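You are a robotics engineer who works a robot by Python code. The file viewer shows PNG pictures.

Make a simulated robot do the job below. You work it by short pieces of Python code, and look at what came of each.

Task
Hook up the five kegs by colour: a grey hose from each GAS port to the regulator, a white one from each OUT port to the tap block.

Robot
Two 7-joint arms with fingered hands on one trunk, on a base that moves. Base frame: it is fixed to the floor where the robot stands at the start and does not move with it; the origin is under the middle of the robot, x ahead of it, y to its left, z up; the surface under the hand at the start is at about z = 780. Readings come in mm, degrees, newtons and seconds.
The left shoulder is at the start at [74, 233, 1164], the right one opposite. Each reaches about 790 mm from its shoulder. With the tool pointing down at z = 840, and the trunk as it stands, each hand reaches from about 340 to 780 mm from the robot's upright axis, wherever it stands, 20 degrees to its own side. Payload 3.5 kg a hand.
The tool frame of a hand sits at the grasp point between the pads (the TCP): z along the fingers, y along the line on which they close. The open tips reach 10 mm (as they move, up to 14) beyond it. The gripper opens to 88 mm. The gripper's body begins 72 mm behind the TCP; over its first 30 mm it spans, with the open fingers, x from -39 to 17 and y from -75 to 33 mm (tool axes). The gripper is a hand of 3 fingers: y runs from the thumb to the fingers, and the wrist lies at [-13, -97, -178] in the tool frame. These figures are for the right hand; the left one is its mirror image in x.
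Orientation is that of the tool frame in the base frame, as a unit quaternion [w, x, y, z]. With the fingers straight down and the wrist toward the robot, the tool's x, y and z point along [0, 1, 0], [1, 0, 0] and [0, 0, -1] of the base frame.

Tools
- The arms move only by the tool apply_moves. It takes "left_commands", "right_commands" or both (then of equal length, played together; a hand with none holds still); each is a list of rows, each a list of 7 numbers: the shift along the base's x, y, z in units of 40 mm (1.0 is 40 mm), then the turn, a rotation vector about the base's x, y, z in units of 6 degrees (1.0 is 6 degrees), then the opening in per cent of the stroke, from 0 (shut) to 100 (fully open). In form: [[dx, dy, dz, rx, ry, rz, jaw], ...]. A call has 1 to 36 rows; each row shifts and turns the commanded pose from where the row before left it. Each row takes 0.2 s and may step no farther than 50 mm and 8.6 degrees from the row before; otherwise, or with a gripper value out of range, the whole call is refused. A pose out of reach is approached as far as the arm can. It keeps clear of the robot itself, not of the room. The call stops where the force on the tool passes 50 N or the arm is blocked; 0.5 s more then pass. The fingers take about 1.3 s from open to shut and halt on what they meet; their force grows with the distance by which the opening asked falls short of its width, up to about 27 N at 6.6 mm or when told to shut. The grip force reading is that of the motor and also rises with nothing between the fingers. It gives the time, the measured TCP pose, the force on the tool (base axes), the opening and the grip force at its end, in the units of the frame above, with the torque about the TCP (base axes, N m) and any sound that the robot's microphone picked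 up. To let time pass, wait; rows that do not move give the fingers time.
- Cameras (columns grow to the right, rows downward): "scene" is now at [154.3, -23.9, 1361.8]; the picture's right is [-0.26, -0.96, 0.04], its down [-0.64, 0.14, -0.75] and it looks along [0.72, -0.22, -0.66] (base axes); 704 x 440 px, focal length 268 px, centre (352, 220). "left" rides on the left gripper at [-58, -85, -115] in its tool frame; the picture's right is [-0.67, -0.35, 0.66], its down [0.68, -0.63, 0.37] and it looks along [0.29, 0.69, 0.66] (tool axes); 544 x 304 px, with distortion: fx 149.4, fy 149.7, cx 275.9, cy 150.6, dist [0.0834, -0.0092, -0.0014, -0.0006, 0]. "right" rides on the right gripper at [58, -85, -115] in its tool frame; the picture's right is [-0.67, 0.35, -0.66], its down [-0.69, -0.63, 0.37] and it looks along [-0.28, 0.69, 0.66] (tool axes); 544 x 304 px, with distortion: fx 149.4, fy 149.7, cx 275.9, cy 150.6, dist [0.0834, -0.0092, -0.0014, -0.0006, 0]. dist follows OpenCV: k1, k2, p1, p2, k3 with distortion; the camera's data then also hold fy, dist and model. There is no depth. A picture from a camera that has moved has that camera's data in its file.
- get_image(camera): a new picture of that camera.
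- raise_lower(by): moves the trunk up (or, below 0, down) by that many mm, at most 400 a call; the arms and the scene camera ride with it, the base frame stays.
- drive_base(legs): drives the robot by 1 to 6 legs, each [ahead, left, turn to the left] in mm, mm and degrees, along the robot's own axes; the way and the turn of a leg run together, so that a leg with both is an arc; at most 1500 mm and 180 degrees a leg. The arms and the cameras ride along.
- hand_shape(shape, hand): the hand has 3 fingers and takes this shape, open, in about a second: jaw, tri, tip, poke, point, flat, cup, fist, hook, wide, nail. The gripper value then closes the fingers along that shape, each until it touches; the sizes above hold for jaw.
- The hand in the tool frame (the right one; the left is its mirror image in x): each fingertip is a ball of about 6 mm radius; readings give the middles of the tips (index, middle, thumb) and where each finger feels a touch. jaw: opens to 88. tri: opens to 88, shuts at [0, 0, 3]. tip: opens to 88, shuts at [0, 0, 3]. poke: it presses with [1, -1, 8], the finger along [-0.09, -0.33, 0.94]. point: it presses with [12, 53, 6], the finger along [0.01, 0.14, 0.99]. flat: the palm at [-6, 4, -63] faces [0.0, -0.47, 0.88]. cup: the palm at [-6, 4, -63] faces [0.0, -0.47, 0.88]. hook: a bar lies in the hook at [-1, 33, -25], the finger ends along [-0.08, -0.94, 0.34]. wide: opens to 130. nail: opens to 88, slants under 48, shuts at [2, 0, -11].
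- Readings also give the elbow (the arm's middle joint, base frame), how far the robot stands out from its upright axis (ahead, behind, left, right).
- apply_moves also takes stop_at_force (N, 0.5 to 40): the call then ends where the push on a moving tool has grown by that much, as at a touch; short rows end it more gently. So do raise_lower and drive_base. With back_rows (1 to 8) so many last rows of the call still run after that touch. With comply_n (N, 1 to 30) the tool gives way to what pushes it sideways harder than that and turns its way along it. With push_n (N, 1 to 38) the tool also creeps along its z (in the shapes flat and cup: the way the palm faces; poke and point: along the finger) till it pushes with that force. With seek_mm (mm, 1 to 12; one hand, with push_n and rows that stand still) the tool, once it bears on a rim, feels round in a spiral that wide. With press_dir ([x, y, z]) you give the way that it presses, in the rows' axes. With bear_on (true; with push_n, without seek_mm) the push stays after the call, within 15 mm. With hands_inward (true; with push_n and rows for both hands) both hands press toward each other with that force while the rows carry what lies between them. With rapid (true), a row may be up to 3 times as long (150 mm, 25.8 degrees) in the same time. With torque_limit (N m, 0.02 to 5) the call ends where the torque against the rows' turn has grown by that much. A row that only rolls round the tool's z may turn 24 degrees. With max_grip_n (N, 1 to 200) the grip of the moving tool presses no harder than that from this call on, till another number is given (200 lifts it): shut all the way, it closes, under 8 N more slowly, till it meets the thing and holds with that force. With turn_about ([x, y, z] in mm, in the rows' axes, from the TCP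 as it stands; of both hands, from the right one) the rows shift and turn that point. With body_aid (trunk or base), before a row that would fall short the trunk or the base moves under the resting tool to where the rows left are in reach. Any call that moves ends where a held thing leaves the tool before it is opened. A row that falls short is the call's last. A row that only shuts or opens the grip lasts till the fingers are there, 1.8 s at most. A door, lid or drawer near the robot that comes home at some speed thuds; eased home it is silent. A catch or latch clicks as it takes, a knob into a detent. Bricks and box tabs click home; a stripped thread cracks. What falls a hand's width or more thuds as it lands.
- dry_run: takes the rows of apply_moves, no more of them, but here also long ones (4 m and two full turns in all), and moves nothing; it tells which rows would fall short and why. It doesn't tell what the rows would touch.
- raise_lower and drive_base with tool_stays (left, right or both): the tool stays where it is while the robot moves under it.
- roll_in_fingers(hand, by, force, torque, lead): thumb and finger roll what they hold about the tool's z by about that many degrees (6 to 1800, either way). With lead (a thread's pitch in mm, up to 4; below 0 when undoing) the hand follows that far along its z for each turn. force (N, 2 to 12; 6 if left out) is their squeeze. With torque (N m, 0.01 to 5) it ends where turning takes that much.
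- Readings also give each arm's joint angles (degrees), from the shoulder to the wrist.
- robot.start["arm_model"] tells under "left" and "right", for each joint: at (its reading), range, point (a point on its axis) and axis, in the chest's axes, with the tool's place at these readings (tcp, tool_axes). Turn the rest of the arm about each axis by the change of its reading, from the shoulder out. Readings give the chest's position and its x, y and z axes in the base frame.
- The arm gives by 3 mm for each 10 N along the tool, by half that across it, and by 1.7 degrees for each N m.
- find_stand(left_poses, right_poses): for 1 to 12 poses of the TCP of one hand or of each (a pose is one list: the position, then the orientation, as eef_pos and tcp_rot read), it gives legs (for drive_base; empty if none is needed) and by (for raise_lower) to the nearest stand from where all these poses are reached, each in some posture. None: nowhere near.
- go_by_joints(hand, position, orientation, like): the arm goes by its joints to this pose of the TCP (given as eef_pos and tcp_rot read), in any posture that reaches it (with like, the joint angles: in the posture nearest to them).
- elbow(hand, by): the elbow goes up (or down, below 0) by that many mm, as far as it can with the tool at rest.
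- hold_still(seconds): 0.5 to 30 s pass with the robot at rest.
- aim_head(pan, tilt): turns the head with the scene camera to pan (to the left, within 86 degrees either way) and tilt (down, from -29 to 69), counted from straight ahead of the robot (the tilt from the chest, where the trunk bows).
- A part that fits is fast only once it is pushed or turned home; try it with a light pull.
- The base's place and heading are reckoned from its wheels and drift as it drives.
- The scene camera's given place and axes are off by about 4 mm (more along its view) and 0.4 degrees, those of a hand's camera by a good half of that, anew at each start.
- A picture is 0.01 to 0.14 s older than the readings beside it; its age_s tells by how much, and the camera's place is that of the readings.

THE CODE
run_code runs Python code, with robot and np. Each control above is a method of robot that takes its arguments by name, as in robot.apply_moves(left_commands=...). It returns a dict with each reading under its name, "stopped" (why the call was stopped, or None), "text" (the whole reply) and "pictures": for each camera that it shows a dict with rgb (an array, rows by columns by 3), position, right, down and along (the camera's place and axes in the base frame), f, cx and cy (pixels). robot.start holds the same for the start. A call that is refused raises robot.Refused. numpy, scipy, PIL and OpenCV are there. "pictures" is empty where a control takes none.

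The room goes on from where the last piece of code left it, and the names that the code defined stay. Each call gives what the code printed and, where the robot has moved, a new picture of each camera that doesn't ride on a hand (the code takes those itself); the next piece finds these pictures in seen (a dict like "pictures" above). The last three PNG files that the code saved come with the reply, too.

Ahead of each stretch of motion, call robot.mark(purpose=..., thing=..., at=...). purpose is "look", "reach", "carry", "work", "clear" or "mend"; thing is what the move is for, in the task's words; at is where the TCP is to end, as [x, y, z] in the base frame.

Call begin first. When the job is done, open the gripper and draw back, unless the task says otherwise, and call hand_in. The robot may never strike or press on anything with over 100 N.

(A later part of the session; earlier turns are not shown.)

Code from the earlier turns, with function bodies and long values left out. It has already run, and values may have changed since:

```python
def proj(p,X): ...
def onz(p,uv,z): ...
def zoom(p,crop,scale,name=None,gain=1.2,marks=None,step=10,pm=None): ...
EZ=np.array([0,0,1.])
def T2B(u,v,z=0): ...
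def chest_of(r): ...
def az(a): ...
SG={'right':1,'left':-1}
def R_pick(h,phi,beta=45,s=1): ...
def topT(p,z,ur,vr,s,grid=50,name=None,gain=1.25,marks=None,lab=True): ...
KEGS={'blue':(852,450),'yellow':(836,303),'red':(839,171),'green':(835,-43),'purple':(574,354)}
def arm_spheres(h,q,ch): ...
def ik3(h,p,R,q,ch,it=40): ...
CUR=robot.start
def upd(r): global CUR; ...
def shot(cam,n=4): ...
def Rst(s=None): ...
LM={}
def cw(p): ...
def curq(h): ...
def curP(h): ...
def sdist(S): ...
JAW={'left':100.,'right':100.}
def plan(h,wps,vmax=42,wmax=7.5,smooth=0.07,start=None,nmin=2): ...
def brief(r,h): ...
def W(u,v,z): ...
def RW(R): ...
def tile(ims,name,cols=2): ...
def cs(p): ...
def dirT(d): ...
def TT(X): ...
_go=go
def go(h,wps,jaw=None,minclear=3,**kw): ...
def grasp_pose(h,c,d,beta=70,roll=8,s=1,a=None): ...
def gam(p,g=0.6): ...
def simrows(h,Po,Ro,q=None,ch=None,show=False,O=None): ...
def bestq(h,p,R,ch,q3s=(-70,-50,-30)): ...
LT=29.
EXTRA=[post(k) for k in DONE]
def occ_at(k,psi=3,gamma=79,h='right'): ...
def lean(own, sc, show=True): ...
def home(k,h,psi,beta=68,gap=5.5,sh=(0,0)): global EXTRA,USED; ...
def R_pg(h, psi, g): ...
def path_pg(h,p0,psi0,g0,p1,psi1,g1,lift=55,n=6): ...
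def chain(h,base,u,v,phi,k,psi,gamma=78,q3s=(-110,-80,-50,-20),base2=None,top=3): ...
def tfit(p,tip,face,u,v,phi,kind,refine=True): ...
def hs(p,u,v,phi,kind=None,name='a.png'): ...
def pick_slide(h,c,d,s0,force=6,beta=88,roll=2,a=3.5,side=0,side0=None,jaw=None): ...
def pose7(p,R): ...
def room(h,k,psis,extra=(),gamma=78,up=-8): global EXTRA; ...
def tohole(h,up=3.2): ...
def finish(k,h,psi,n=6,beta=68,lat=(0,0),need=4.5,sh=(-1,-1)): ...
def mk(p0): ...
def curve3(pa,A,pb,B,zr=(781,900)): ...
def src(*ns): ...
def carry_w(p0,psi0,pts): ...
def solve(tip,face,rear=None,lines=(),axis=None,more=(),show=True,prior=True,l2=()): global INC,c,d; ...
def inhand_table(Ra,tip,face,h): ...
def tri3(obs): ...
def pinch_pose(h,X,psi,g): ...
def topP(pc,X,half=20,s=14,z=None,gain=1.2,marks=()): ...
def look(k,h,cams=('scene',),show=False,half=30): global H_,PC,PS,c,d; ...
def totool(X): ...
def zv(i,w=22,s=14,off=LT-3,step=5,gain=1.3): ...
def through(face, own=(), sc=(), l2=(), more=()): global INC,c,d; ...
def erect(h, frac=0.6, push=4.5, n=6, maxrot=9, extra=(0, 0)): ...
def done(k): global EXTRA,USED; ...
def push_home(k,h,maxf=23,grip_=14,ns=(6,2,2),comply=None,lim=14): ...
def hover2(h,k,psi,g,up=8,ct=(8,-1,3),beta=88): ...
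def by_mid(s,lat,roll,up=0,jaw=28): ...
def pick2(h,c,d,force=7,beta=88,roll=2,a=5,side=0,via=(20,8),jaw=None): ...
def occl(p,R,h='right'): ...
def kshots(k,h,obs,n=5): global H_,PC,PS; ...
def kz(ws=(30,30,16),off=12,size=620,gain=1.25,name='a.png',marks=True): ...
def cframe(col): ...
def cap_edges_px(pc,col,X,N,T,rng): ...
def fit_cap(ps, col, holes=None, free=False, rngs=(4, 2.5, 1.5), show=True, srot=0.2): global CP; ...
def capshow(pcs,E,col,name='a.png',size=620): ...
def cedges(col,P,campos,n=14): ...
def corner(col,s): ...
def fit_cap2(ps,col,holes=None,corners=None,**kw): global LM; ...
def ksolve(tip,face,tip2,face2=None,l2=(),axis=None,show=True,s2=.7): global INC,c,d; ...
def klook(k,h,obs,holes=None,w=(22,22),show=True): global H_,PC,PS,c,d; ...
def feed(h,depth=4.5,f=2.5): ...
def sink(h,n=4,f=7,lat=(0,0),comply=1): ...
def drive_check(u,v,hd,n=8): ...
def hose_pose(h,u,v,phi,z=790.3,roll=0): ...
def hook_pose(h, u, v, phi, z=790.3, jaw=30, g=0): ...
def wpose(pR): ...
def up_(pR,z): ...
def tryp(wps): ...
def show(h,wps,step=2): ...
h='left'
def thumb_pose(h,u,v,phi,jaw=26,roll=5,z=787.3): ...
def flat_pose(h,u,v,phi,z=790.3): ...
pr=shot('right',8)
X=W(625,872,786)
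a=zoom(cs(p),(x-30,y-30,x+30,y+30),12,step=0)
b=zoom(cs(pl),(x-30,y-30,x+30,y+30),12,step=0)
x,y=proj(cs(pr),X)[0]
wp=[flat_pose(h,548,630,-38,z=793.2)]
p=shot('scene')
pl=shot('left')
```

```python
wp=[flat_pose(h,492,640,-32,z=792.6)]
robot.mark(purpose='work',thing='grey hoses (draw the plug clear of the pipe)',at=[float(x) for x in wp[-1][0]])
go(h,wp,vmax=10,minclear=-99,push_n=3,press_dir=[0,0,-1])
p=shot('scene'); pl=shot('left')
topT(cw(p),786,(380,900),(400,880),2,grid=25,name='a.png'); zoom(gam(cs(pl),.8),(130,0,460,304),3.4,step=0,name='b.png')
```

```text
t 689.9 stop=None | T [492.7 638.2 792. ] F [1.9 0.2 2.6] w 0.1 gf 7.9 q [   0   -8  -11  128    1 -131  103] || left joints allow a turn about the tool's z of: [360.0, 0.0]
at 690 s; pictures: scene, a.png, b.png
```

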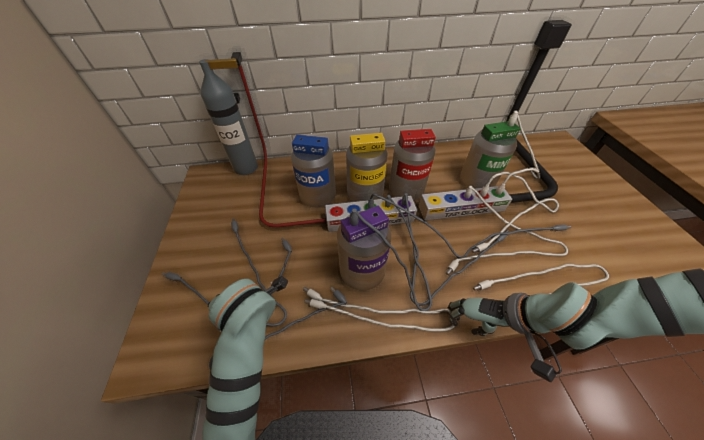

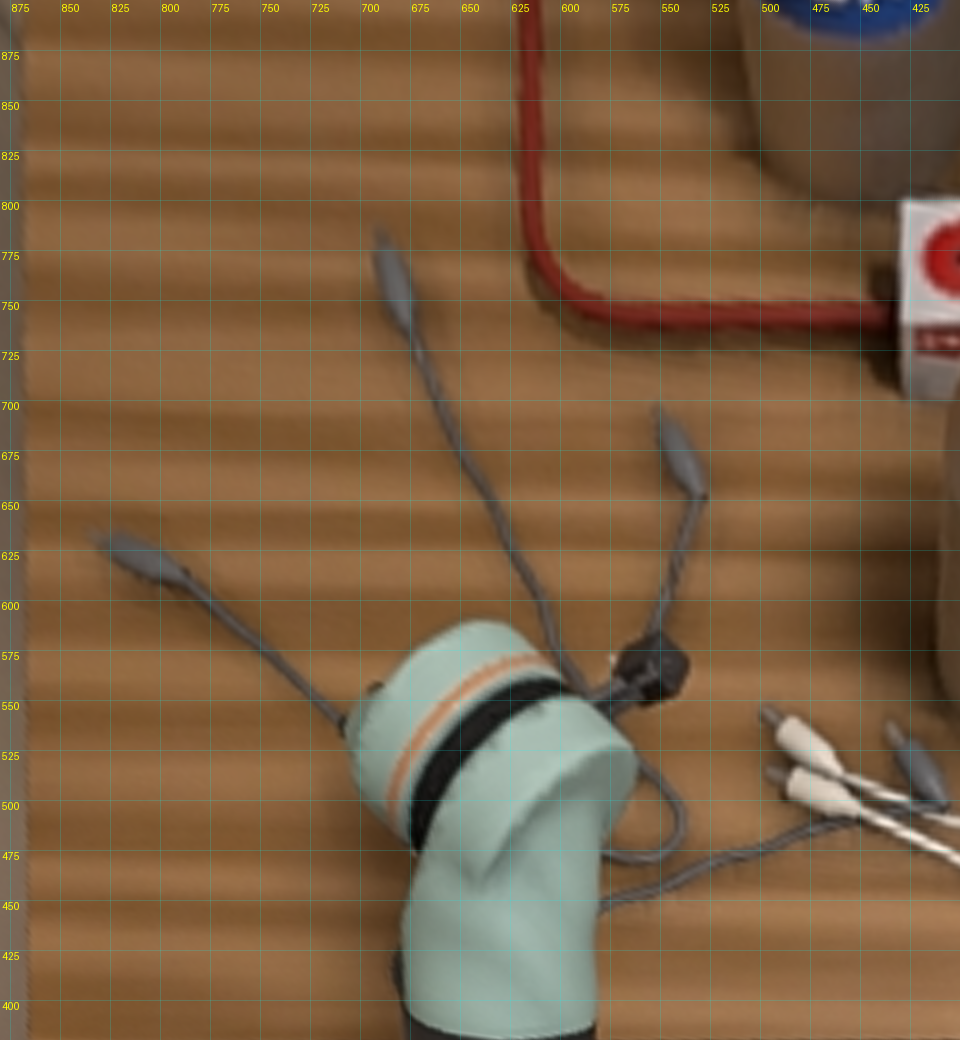

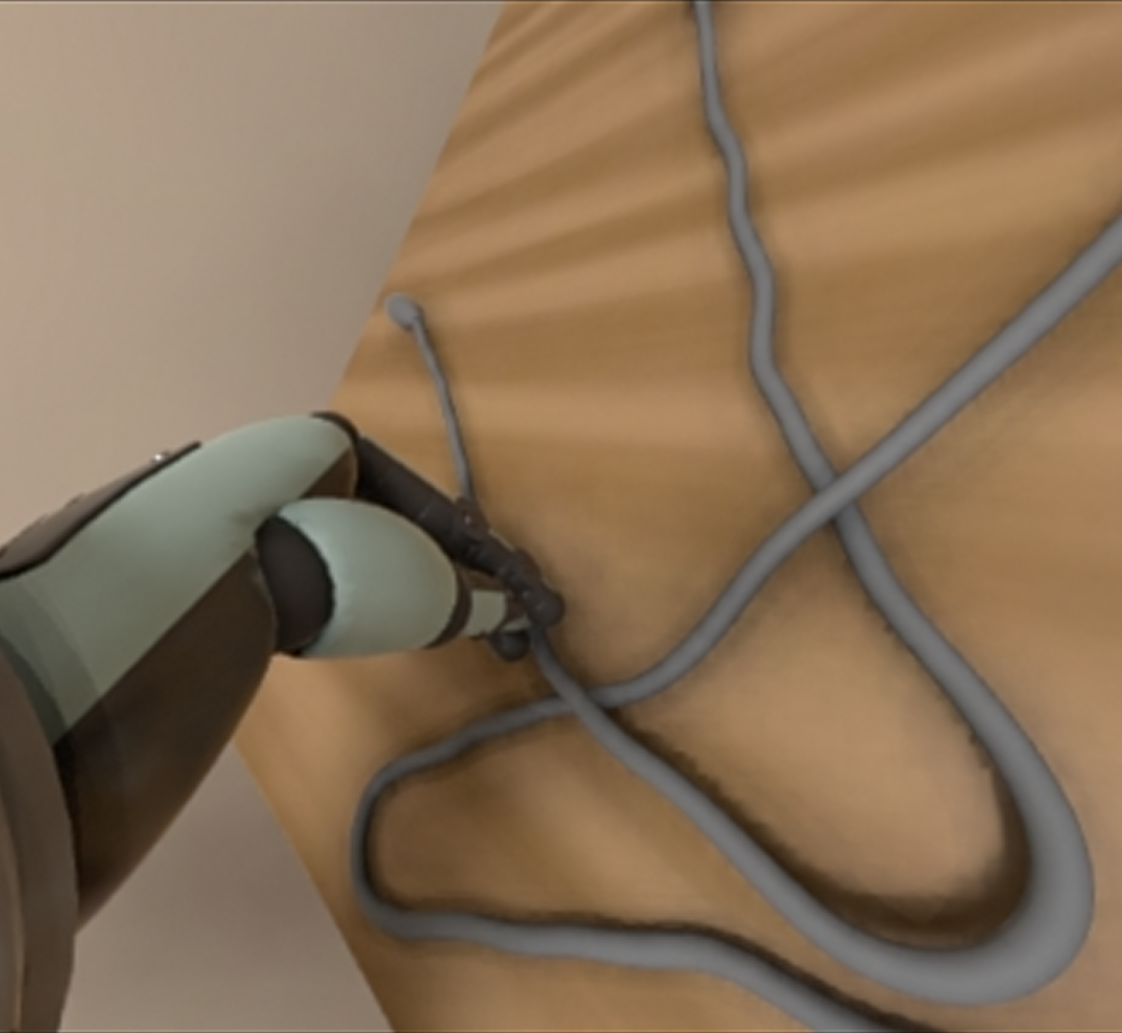

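```python
p0,R0_=curP(h)
robot.mark(purpose='clear',thing='grey hose',at=[float(x) for x in p0+40*EZ])
r=upd(robot.apply_moves(left_commands=[[0,0,.05,0,0,0,12],[0,0,.1,0,0,0,22],[0,0,.2,0,0,0,26],[0,0,.3,0,0,0,26],[0,0,.2,0,0,0,26]])); JAW[h]=26; brief(r,h)
p=shot('scene'); pl=shot('left')
topT(cw(p),786,(380,900),(400,880),2,grid=25,name='a.png'); zoom(gam(cs(pl),.8),(130,0,544,304),3,step=0,name='b.png')
```

```text
t 691.3 stop=None | T [491.5 638.7 825.3] F [0.5 0.4 0.1] w 23.0 gf 0.0 q [   4   -8  -11  132    8 -143  108] || left joints allow a turn about the tool's z of: [360.0, 0.0]
at 691 s; pictures: scene, a.png, b.png
```

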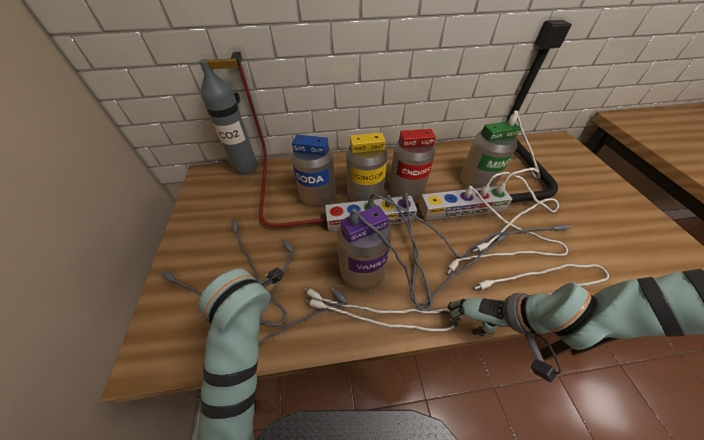

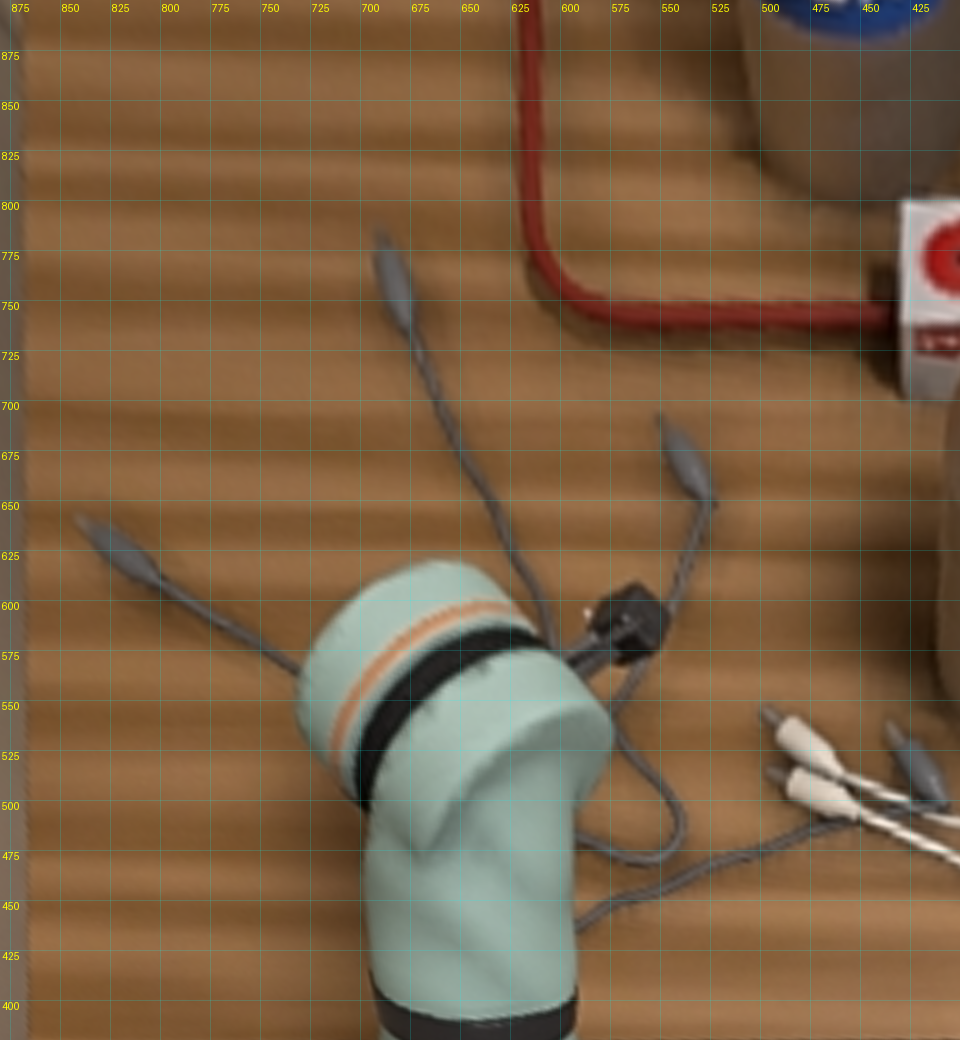

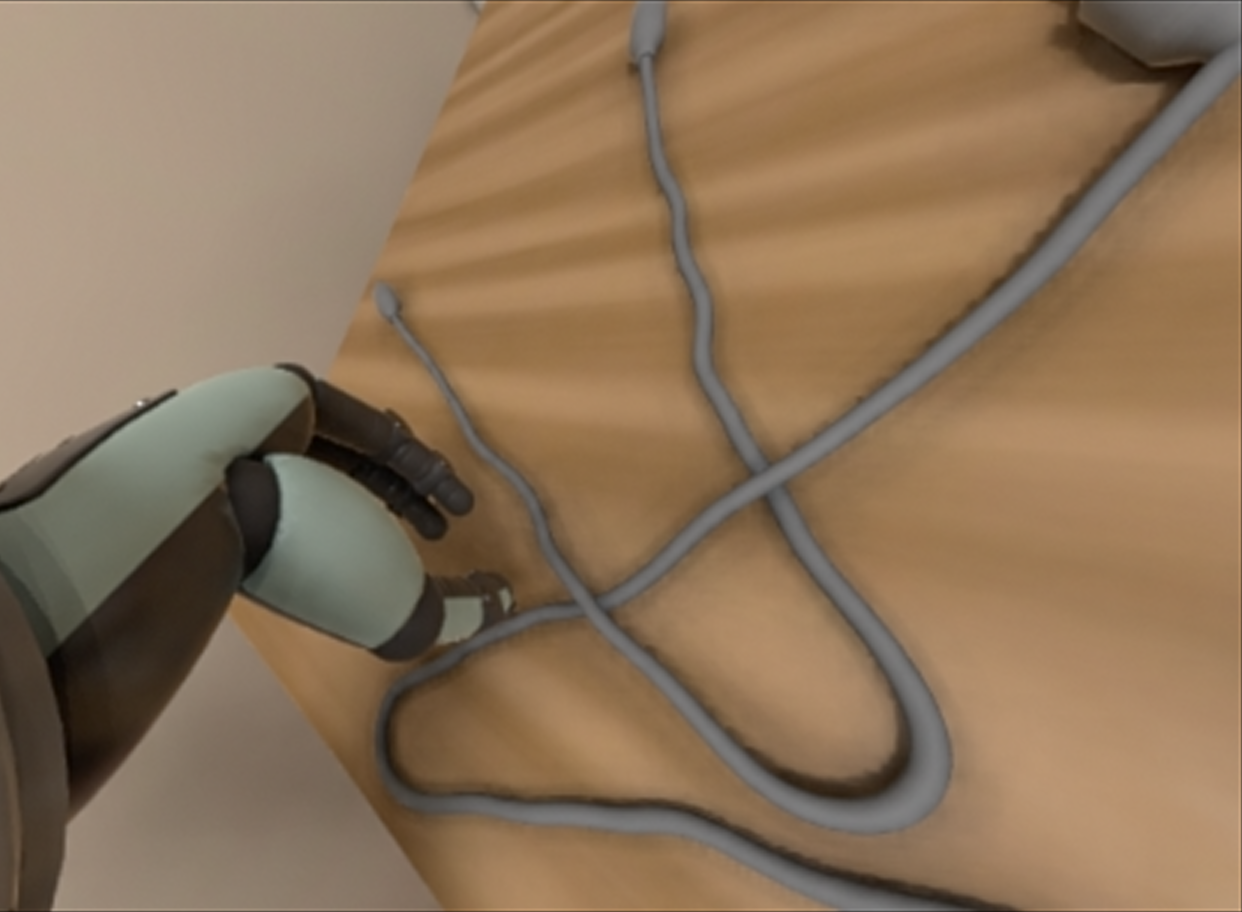

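```python
for phi in (30,20,10):
    chain('left',(115,440,-8),671,538,phi,'Rblue',-32,q3s=(35,20,5,-10,-25,-80,-100),top=4)
```

```text
left (115, 440, -8) (671, 538, 30) Rblue -32 0
left (115, 440, -8) (671, 538, 20) Rblue -32 1
    m3 -232 [60, -20, 35, 54, -12, -141, 169] [55, 35, -60, 75, -27, 16, -7] (-31, 'purple', 9)
left (115, 440, -8) (671, 538, 10) Rblue -32 2
    m5 -222 [53, -17, 20, 61, -1, -144, 163] [54, 34, -58, 75, -35, 17, -1] (-27, 'purple', 9)
    m0 -222 [57, -24, 35, 61, -24, -131, 150] [57, 36, -63, 75, -17, 15, -15] (-27, 'purple', 9)
at 691 s; pictures: none, as the robot has not moved
```

```python
def idx_pose(h,u,v,phi,jaw,z=788.3):
    R=RW(R_pick(h,phi,90)); return W(u,v,z)-R@np.array([5.5*SG[h],6+.435*jaw,2.7]),R
st=idx_pose(h,684,562,-35,60)
robot.mark(purpose='reach',thing='grey hose plug (for the soda gas line)',at=[float(x) for x in st[0]])
go(h,[up_(st,26)],jaw=60)
pl=shot('left'); hs(pl,671,538,30,name='a.png'); print(CUR['left_fingertips'])
```

```text
t 693.2 stop=None | T [661.  539.4 816.4] F [-0.8 -1.1 -0.2] w 50.8 gf 0.2 q [  39    0  -13   88   26 -143  130] || left joints allow a turn about the tool's z of: [350.0, -30.0]
[[-4.3, 32.6, 2.6], [8.9, 32.0, 3.3], [0.2, -33.1, 1.9]]
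at 693 s; pictures: scene, a.png
```

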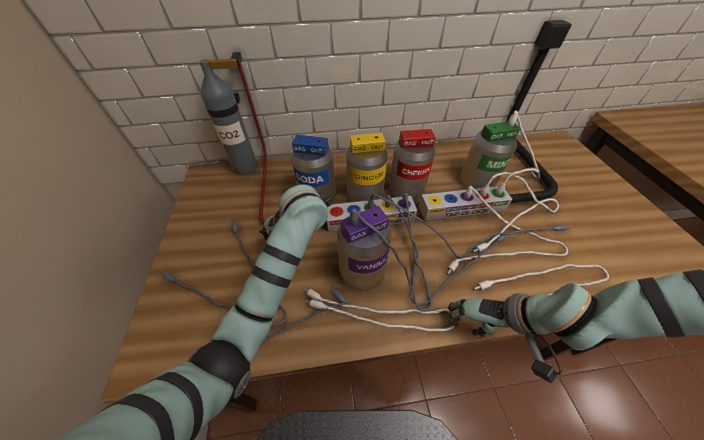

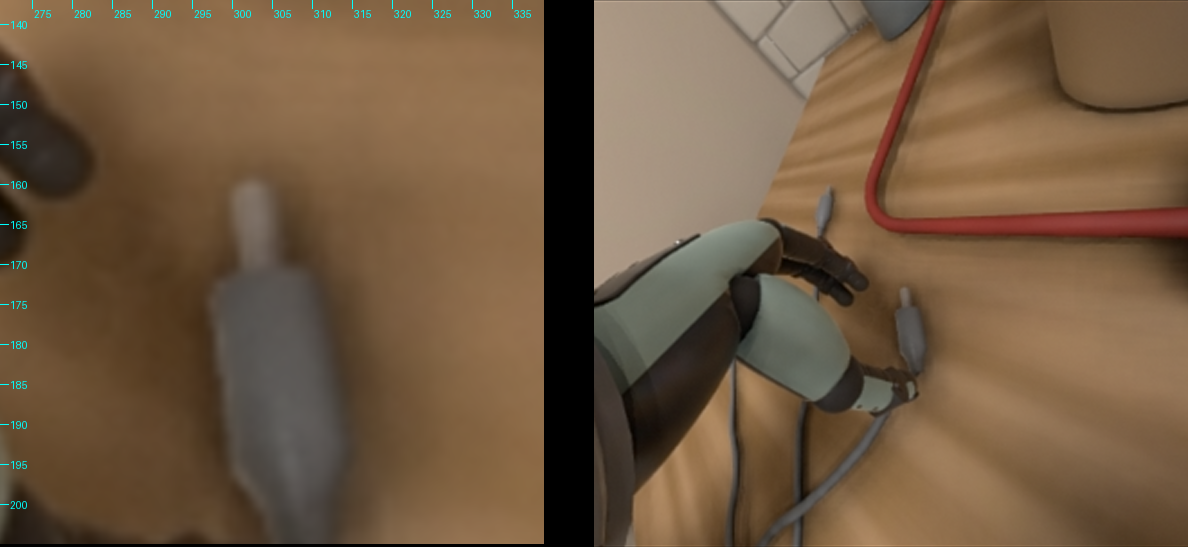

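```python
c,d=tfit(pl,(302.5,161),(303.7,174),671,538,30,'g'); t=TT(c); f0=dirT(d)[0]; print(t,f0)
def a2(a): return np.array([np.cos(np.radians(a)),np.sin(np.radians(a))])
piv=t[:2]-12*a2(f0)
def fpos(a,off=9,s=33): return piv+s*a2(a)+off*a2(a+90)
s0=fpos(f0,14); print(s0,[fpos(a).round(0) for a in (f0-20,f0-45,-38)])
st=idx_pose(h,*s0,-35,60)
print('thumb',TT(st[0]+st[1]@np.array([0,-33,2])),'neck',t[:2]-24*a2(f0))
```

```text
res [-0. -0.  0.  0.]
[662.9 535.8 787.8] (27.5, -0.0)
fit [(40, 0.54)] sd [0.7 0.6 0.7 1.9 1.2]
plug [664.5 535.8 787.8] (30.5, -0.7)
[664.5 535.8 787.8] 30.5
[675.49 558.52] [array([685., 545.]), array([688., 530.]), array([686., 516.])]
thumb [633.6 508.3 789. ] neck [643.82 523.62]
at 693 s; pictures: none, as the robot has not moved
```

```python
robot.mark(purpose='work',thing='grey hose plug (turn it for the grasp)',at=[float(x) for x in idx_pose(h,*fpos(-38),-35,60)[0]])
go(h,[up_(st,10),st],vmax=12,minclear=-99,check=False)
wp=[idx_pose(h,*fpos(a),-35,60) for a in (f0-20,f0-45,-36)]
go(h,wp,vmax=8,minclear=-99,check=False)
pl=shot('left'); zoom(gam(cs(pl),.8),(230,110,350,230),7,name='a.png')
```

```text
t 694.5 stop=None | T [652.2 535.6 791.1] F [ 0.1  0.  -1.1] w 50.8 gf 0.1 q [  36    1  -16   87   24 -138  131] || left joints allow a turn about the tool's z of: [340.0, -30.0]
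t 696.4 stop=None | T [664.8 496.4 791.4] F [-0.5  0.  -0.1] w 51.1 gf 0.0 q [  42   -2  -18   78   24 -137  134] || left joints allow a turn about the tool's z of: [210.0, -30.0] ; the left wrist leant on something, up to 23 N
at 696 s; pictures: scene, a.png
```

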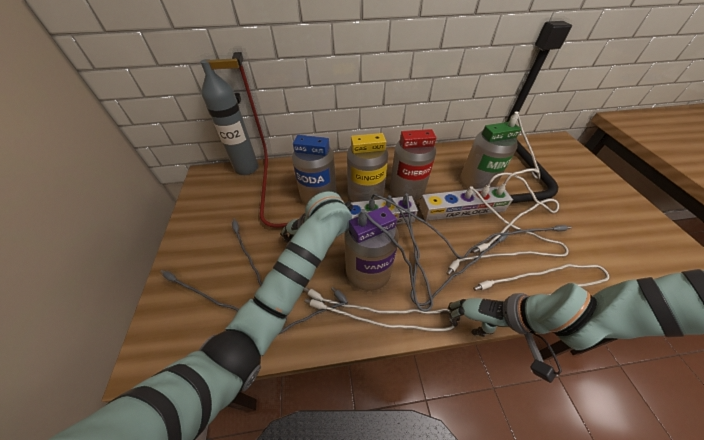

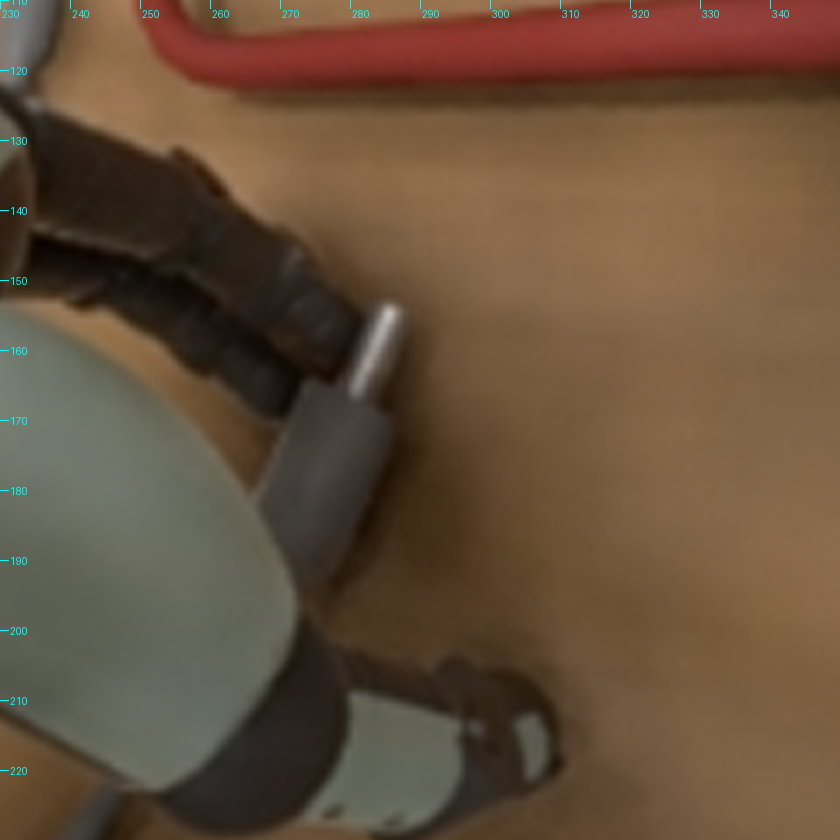

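```python
print(sdist(arm_spheres(h,curq(h),chest_of(CUR))[0]),KEGS)
p2=shot('scene',8); pr=shot('right',8)
tile([zoom(cs(p),(320,185,420,305),7,step=10),zoom(cs(p2),(320,185,420,305),7,step=10)],'a.png')
zoom(gam(cs(pr),.8),(200,0,480,200),5,name='b.png')
```

```text
(-22, 'purple', 8) {'blue': (np.float64(851.8041129283536), np.float64(448.90026808271006)), 'yellow': (np.float64(838.5311038641356), np.float64(304.38735963508867)), 'red': (np.float64(839.6317013088958), np.float64(172.6813923429256)), 'green': (np.float64(839.5763987108047), np.float64(-58.0488035375638)), 'purple': (np.float64(576.4187877231527), np.float64(356.4411097749532))}
at 696 s; pictures: a.png, b.png
```

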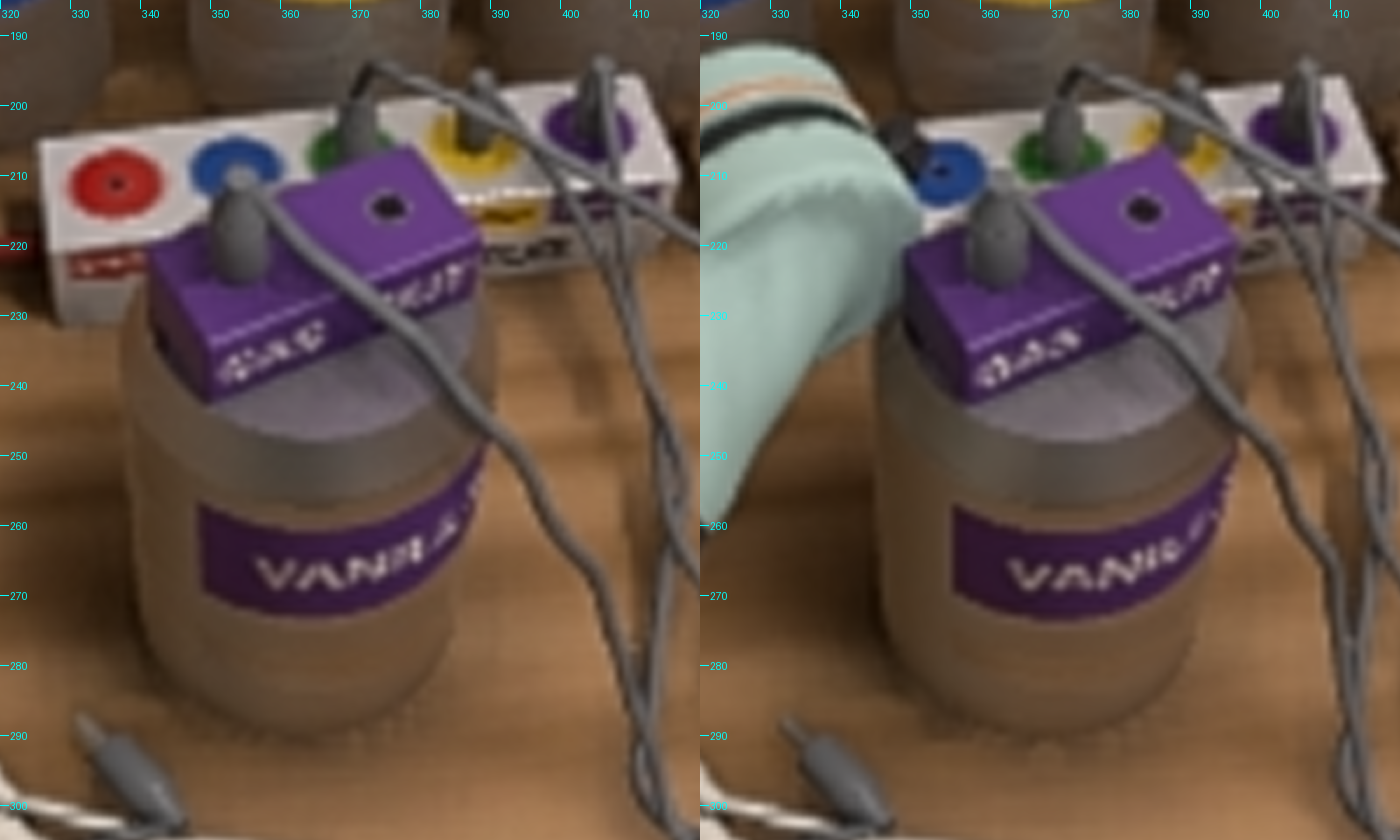

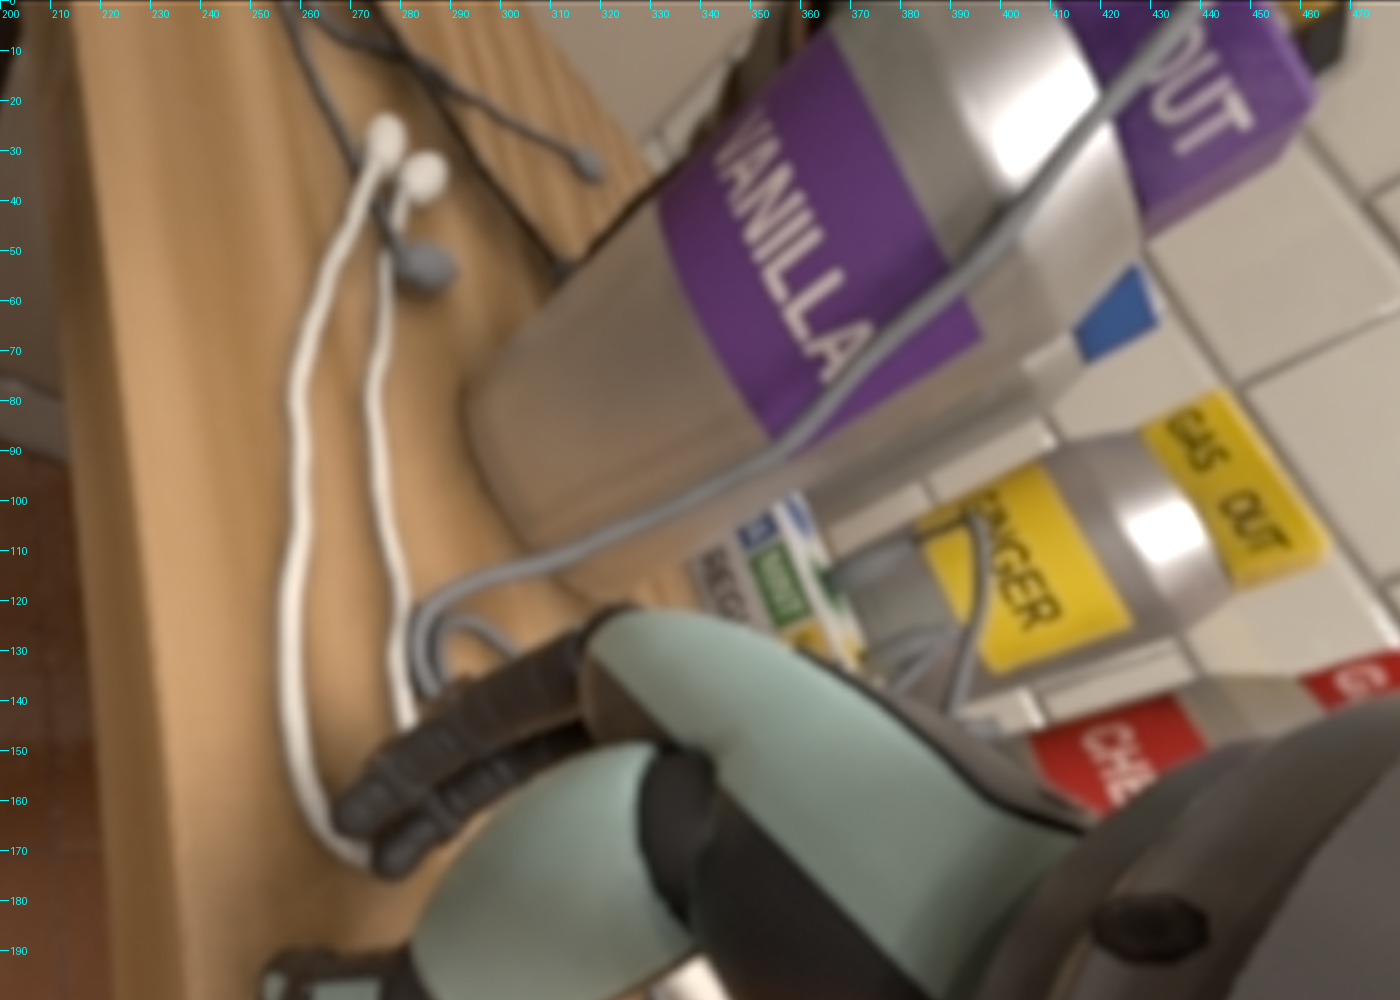

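```python
print(LM.keys())
def keg_shift(pa,pb,uva,uvb,z): 
    return TT(onz(cs(pb),uvb,z))-TT(onz(cs(pa),uva,z))
sh=keg_shift(p,p2,(375.7,214.6),(383.4,215.0),974); print(sh)
KEGS['purple']=(KEGS['purple'][0]+sh[0],KEGS['purple'][1]+sh[1])
dv=T2B(sh[0],sh[1],0)-T2B(0,0,0)
for k_ in ('Gpurple','Opurple'): LM[k_]=LM[k_]+dv
e=EXTRA[1]; EXTRA[1]=(e[0]+sh[0],e[1]+sh[1],e[2],e[3])
def go(h,wps,jaw=None,minclear=3,allow=None,**kw):
    pk={k:kw[k] for k in('vmax','wmax','smooth','nmin') if k in kw}
    Po,Ro=plan(h,wps,**pk); s=simrows(h,Po[1:],Ro[1:]); cl=s['clear']
    lim=allow if allow is not None else (-25 if cl[1]=='lwall' else max(minclear,0))
    if cl[0]<lim and not kw.get('dry'): print(s); raise RuntimeError('too close')
    return _go(h,wps,jaw,**kw)
c,d=tfit(pl,(286,154.5),(280,166.5),661,527,-18,'g')
print(sdist(arm_spheres(h,curq(h),chest_of(CUR))[0]))
pg,Rg,ct,dt=grasp_pose(h,c,d,beta=88,roll=2,a=12); print(TT(pg),bestq(h,pg,Rg,chest_of(CUR),q3s=(-20,-10,0,10)))
```

```text
dict_keys(['Gblue', 'Oblue', 'Gyellow', 'Oyellow', 'Gred', 'Ored', 'Ggreen', 'Ogreen', 'Gpurple', 'Opurple', 'Rred', 'Rblue', 'Rgreen', 'Ryellow', 'Rpurple', 'Tyellow', 'Tblue', 'Tpurple', 'Tred', 'Tgreen'])
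[ -1.9 -12.4   0. ]
res [ 0.5 -1.  -0.6  0.9]
[663.1 515.8 787.8] (-9.4, -0.1)
fit [(25, 0.58)] sd [0.7 0.8 0.7 3.  1.4]
plug [663.7 515.1 787.7] (-3.8, -0.0)
(-13, 'purple', 8)
[653.6 516.2 790.5] ['[48, -6, -10, 65, 74, 161, -144] m3 c-14', '[48, -6, -10, 65, 37, -161, 179] m-6 c-14', '[47, -13, 0, 65, 73, 149, -139] m10 c-14', '[47, -13, 0, 65, 14, -149, 162] m9 c-14', '[48, -19, 10, 65, 70, 138, -135] m4 c-14', '[48, -19, 10, 65, -5, -138, 150] m4 c-14']
at 696 s; pictures: none, as the robot has not moved
```

```python
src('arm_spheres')
ch=chest_of(CUR); S,Ps=arm_spheres(h,curq(h),ch)
for i,s_ in enumerate(S): print(i,TT(s_[:3]).round(0),s_[3],sdist(s_[None]))
q,ok=ik3(h,pg,Rg,[47,-13,0,65,14,-149,162],ch); print(sdist(arm_spheres(h,q,ch)[0]))
pl=shot('left',8); pshow_=zoom(gam(cs(pl),.8),(250,135,310,205),12,step=5,marks=[c+LT*d,c+13*d,c-24*d],name='a.png')
```

```text
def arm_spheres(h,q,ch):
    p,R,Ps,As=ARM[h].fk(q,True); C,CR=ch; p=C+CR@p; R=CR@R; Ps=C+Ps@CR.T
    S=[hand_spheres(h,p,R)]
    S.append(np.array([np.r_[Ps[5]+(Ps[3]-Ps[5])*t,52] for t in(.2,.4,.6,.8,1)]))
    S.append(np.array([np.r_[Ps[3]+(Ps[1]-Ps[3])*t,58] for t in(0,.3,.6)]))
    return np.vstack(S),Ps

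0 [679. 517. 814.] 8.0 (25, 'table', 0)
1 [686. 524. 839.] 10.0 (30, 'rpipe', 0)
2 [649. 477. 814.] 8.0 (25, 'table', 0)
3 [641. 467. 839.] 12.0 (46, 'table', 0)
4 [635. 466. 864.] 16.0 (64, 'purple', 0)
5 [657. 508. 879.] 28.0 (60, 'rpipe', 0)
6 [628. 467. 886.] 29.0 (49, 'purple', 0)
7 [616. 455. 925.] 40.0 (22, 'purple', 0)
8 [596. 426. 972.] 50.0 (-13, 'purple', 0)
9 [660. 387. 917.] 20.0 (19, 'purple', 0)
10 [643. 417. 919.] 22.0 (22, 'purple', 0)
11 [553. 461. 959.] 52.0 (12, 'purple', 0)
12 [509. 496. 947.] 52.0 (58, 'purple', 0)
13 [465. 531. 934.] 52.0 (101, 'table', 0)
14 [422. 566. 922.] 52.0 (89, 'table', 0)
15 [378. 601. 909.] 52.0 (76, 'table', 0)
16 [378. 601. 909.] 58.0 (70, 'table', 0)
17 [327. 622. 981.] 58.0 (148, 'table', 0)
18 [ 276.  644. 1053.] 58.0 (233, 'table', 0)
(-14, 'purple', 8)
at 696 s; pictures: a.png
```

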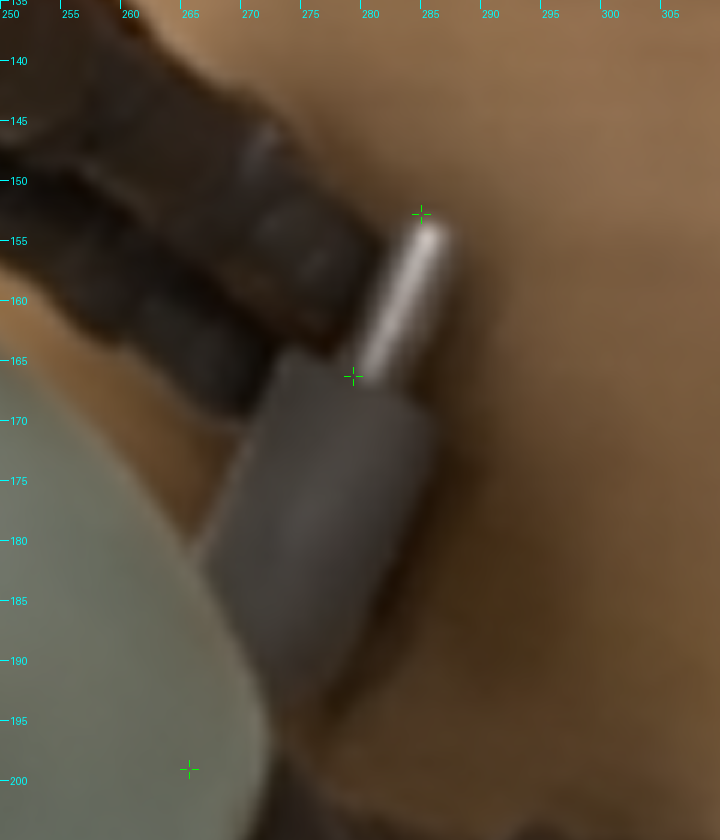

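```python
th=TT(curP(h)[0]+curP(h)[1]@np.array(CUR['left_fingertips'][2])); print(th)
wp=[thumb_pose(h,643,505,-38,jaw=60,roll=1,z=788),thumb_pose(h,643,552,-48,jaw=60,roll=1,z=788)]
robot.mark(purpose='mend',thing='grey hose plug (turn it for the grasp, wrist off the keg)',at=[float(x) for x in wp[-1][0]])
go(h,wp,vmax=10,allow=-14)
pl=shot('left'); zoom(gam(cs(pl),.8),(230,110,350,230),7,name='a.png')
p2=shot('scene',8); zoom(cs(p2),(320,185,420,305),7,step=10,name='b.png')
```

```text
[645.7 469.3 789.6]
t 698.9 stop=None | T [666.9 572.2 791.2] F [ 0.1 -0.2 -0.4] w 51.0 gf 0.1 q [  34   14  -22   94   30 -128  118] || left joints allow a turn about the tool's z of: [330.0, -60.0] ; the left wrist leant on something, up to 19 N
at 699 s; pictures: scene, a.png, b.png
```

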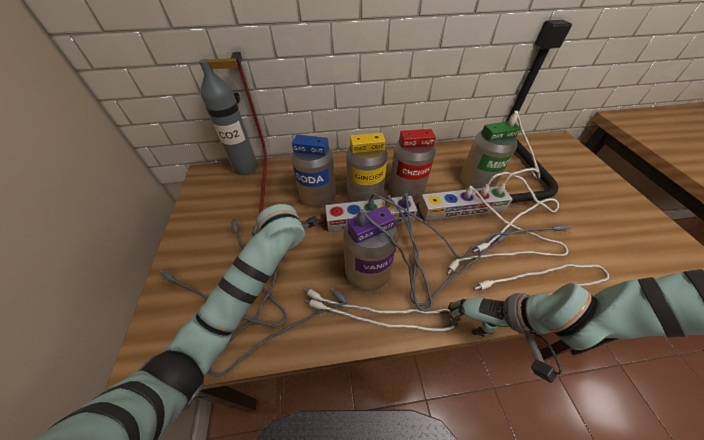

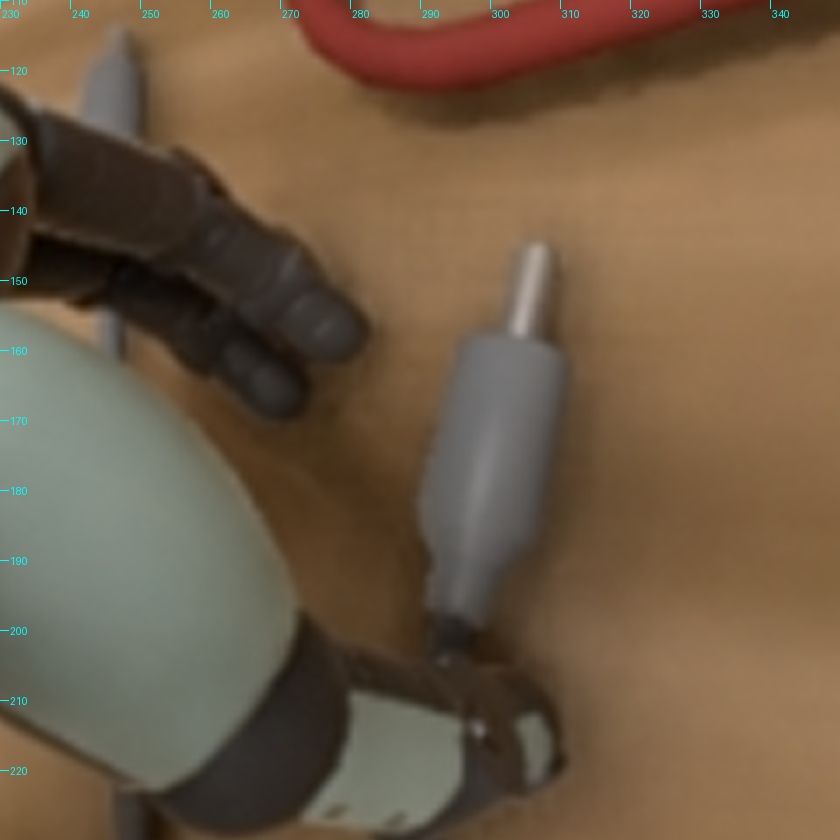

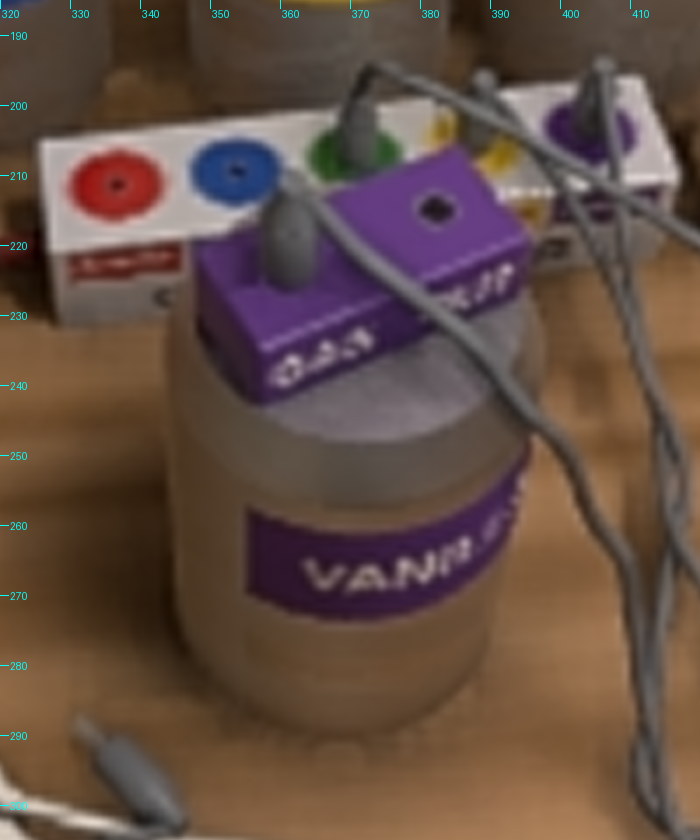

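```python
sh2=keg_shift(p2,p2,(383.4,215.0),(382.3,214.9),974)
KEGS['purple']=(KEGS['purple'][0]+sh2[0],KEGS['purple'][1]+sh2[1]); dv=T2B(sh2[0],sh2[1],0)-T2B(0,0,0)
for k_ in ('Gpurple','Opurple'): LM[k_]=LM[k_]+dv
e=EXTRA[1]; EXTRA[1]=(e[0]+sh2[0],e[1]+sh2[1],e[2],e[3]); print(KEGS['purple'])
c,d=tfit(pl,(306.3,146),(304,160),665,560,-15,'g')
pg,Rg,ct,dt=grasp_pose(h,c,d,beta=88,roll=2,a=12); print(TT(pg),bestq(h,pg,Rg,chest_of(CUR),q3s=(-20,-10,0,10)))
zoom(gam(cs(pl),.8),(270,135,330,215),10,step=5,marks=[c+LT*d,c+13*d,c-24*d],name='a.png')
```

```text
(np.float64(575.0187877231526), np.float64(346.0411097749532))
res [-0.1 -0.9  0.   0.8]
[674.8 555.7 787.8] (-0.6, -0.3)
fit [(37, 0.6)] sd [0.6 0.5 0.7 2.  0.9]
plug [675.8 556.7 787.8] (-0.5, -1.1)
[665.7 557.2 790.5] ['[47, -1, -10, 67, 75, 165, -147] m0 c21', '[47, -1, -10, 67, 45, -164, -178] m-5 c21', '[47, -7, 0, 67, 75, 152, -142] m12 c21', '[47, -7, 0, 67, 21, -152, 164] m7 c21', '[47, -13, 10, 67, 72, 141, -138] m9 c21', '[47, -13, 10, 67, 1, -141, 151] m9 c21']
at 699 s; pictures: a.png
```

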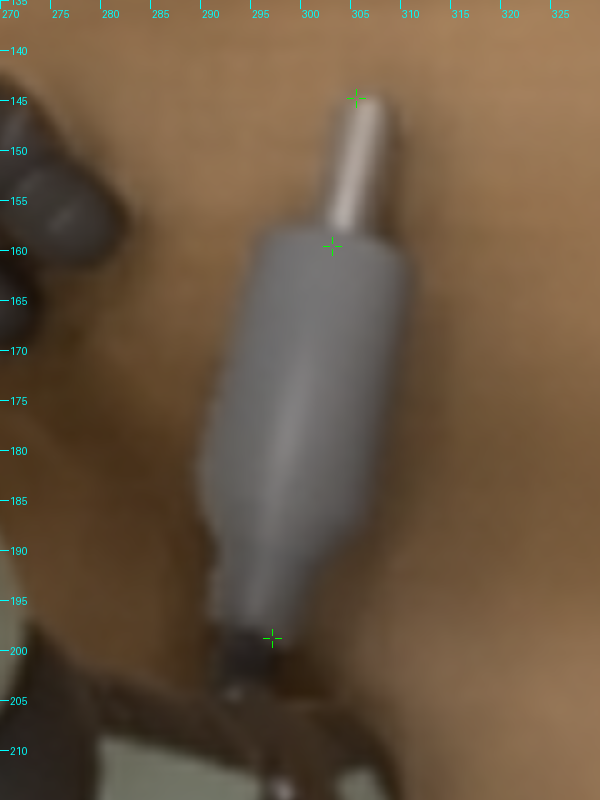

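```python
pg,Rg,ct,dt=grasp_pose(h,c,Rst().T@az(-14),beta=88,roll=2,a=12); pg=pg+Rst().T@az(90)*-2
print(TT(pg),bestq(h,pg,Rg,chest_of(CUR),q3s=(-20,-10,0,10)))
robot.mark(purpose='reach',thing='grey hose plug (for the soda gas line)',at=[float(x) for x in pg])
go(h,[(pg+2*EZ,Rg)],jaw=36,jspan=(.3,1),wmax=5)
pl=shot('left'); hs(pl,676,557,-3,name='a.png')
```

```text
[666.1 557.6 790.5] ['[44, 6, -20, 76, 92, 157, -146] m7 c21', '[44, 6, -20, 76, 47, -157, 169] m2 c21', '[42, -1, -10, 76, 87, 147, -146] m17 c21', '[42, -1, -10, 76, 25, -147, 153] m16 c21', '[41, -9, 0, 76, 82, 136, -144] m14 c21', '[41, -9, 0, 76, 5, -136, 138] m14 c21', '[42, -16, 10, 76, 79, 126, -142] m6 c21', '[42, -16, 10, 76, -12, -126, 127] m6 c21']
t 701.1 stop=None | T [666.  556.8 791.4] F [-0.2  0.3  0.1] w 31.0 gf 0.1 q [  41   -3   -8   77   22 -146  151] || left joints allow a turn about the tool's z of: [360.0, -30.0]
at 701 s; pictures: scene, a.png
```

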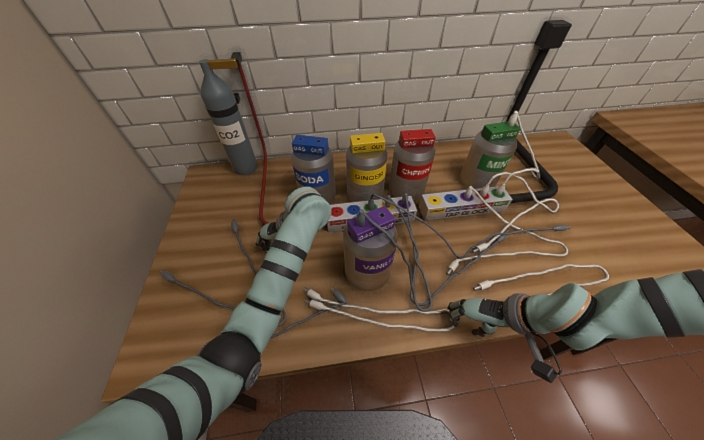

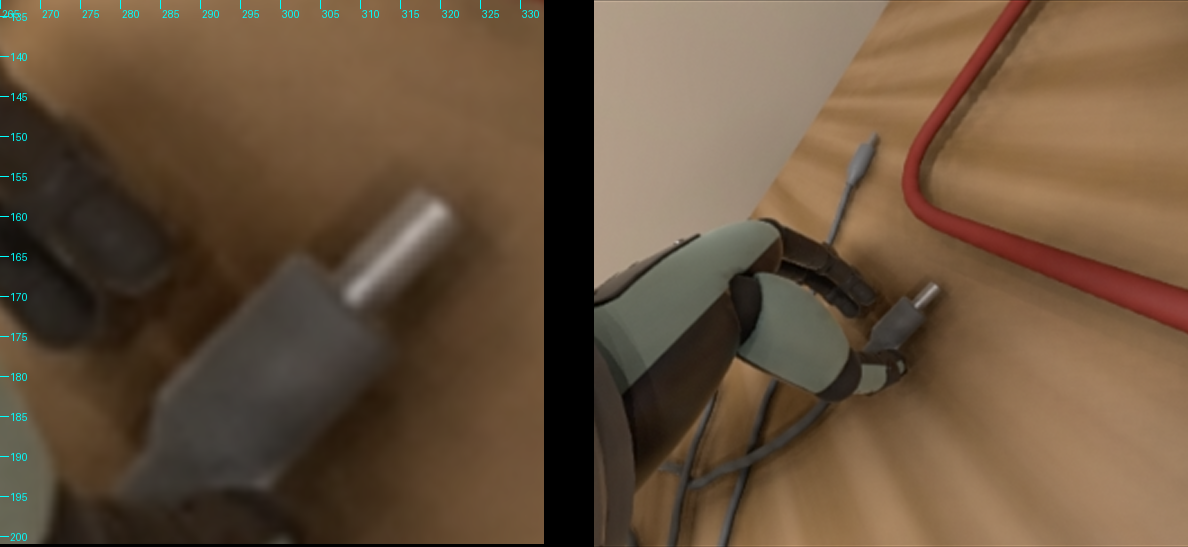

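```python
c,d=tfit(pl,(319,159.5),(307.5,171.5),676,557,-3,'g')
P,R=curP(h); print(R.T@(c-P),R.T@d); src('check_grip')
```

```text
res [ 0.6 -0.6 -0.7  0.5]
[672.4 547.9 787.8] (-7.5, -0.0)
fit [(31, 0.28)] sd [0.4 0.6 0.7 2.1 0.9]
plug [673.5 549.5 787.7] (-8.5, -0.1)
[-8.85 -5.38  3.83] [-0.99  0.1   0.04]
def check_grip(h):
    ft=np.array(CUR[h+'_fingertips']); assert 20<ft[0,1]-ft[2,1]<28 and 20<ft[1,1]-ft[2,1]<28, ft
at 701 s; pictures: none, as the robot has not moved
```

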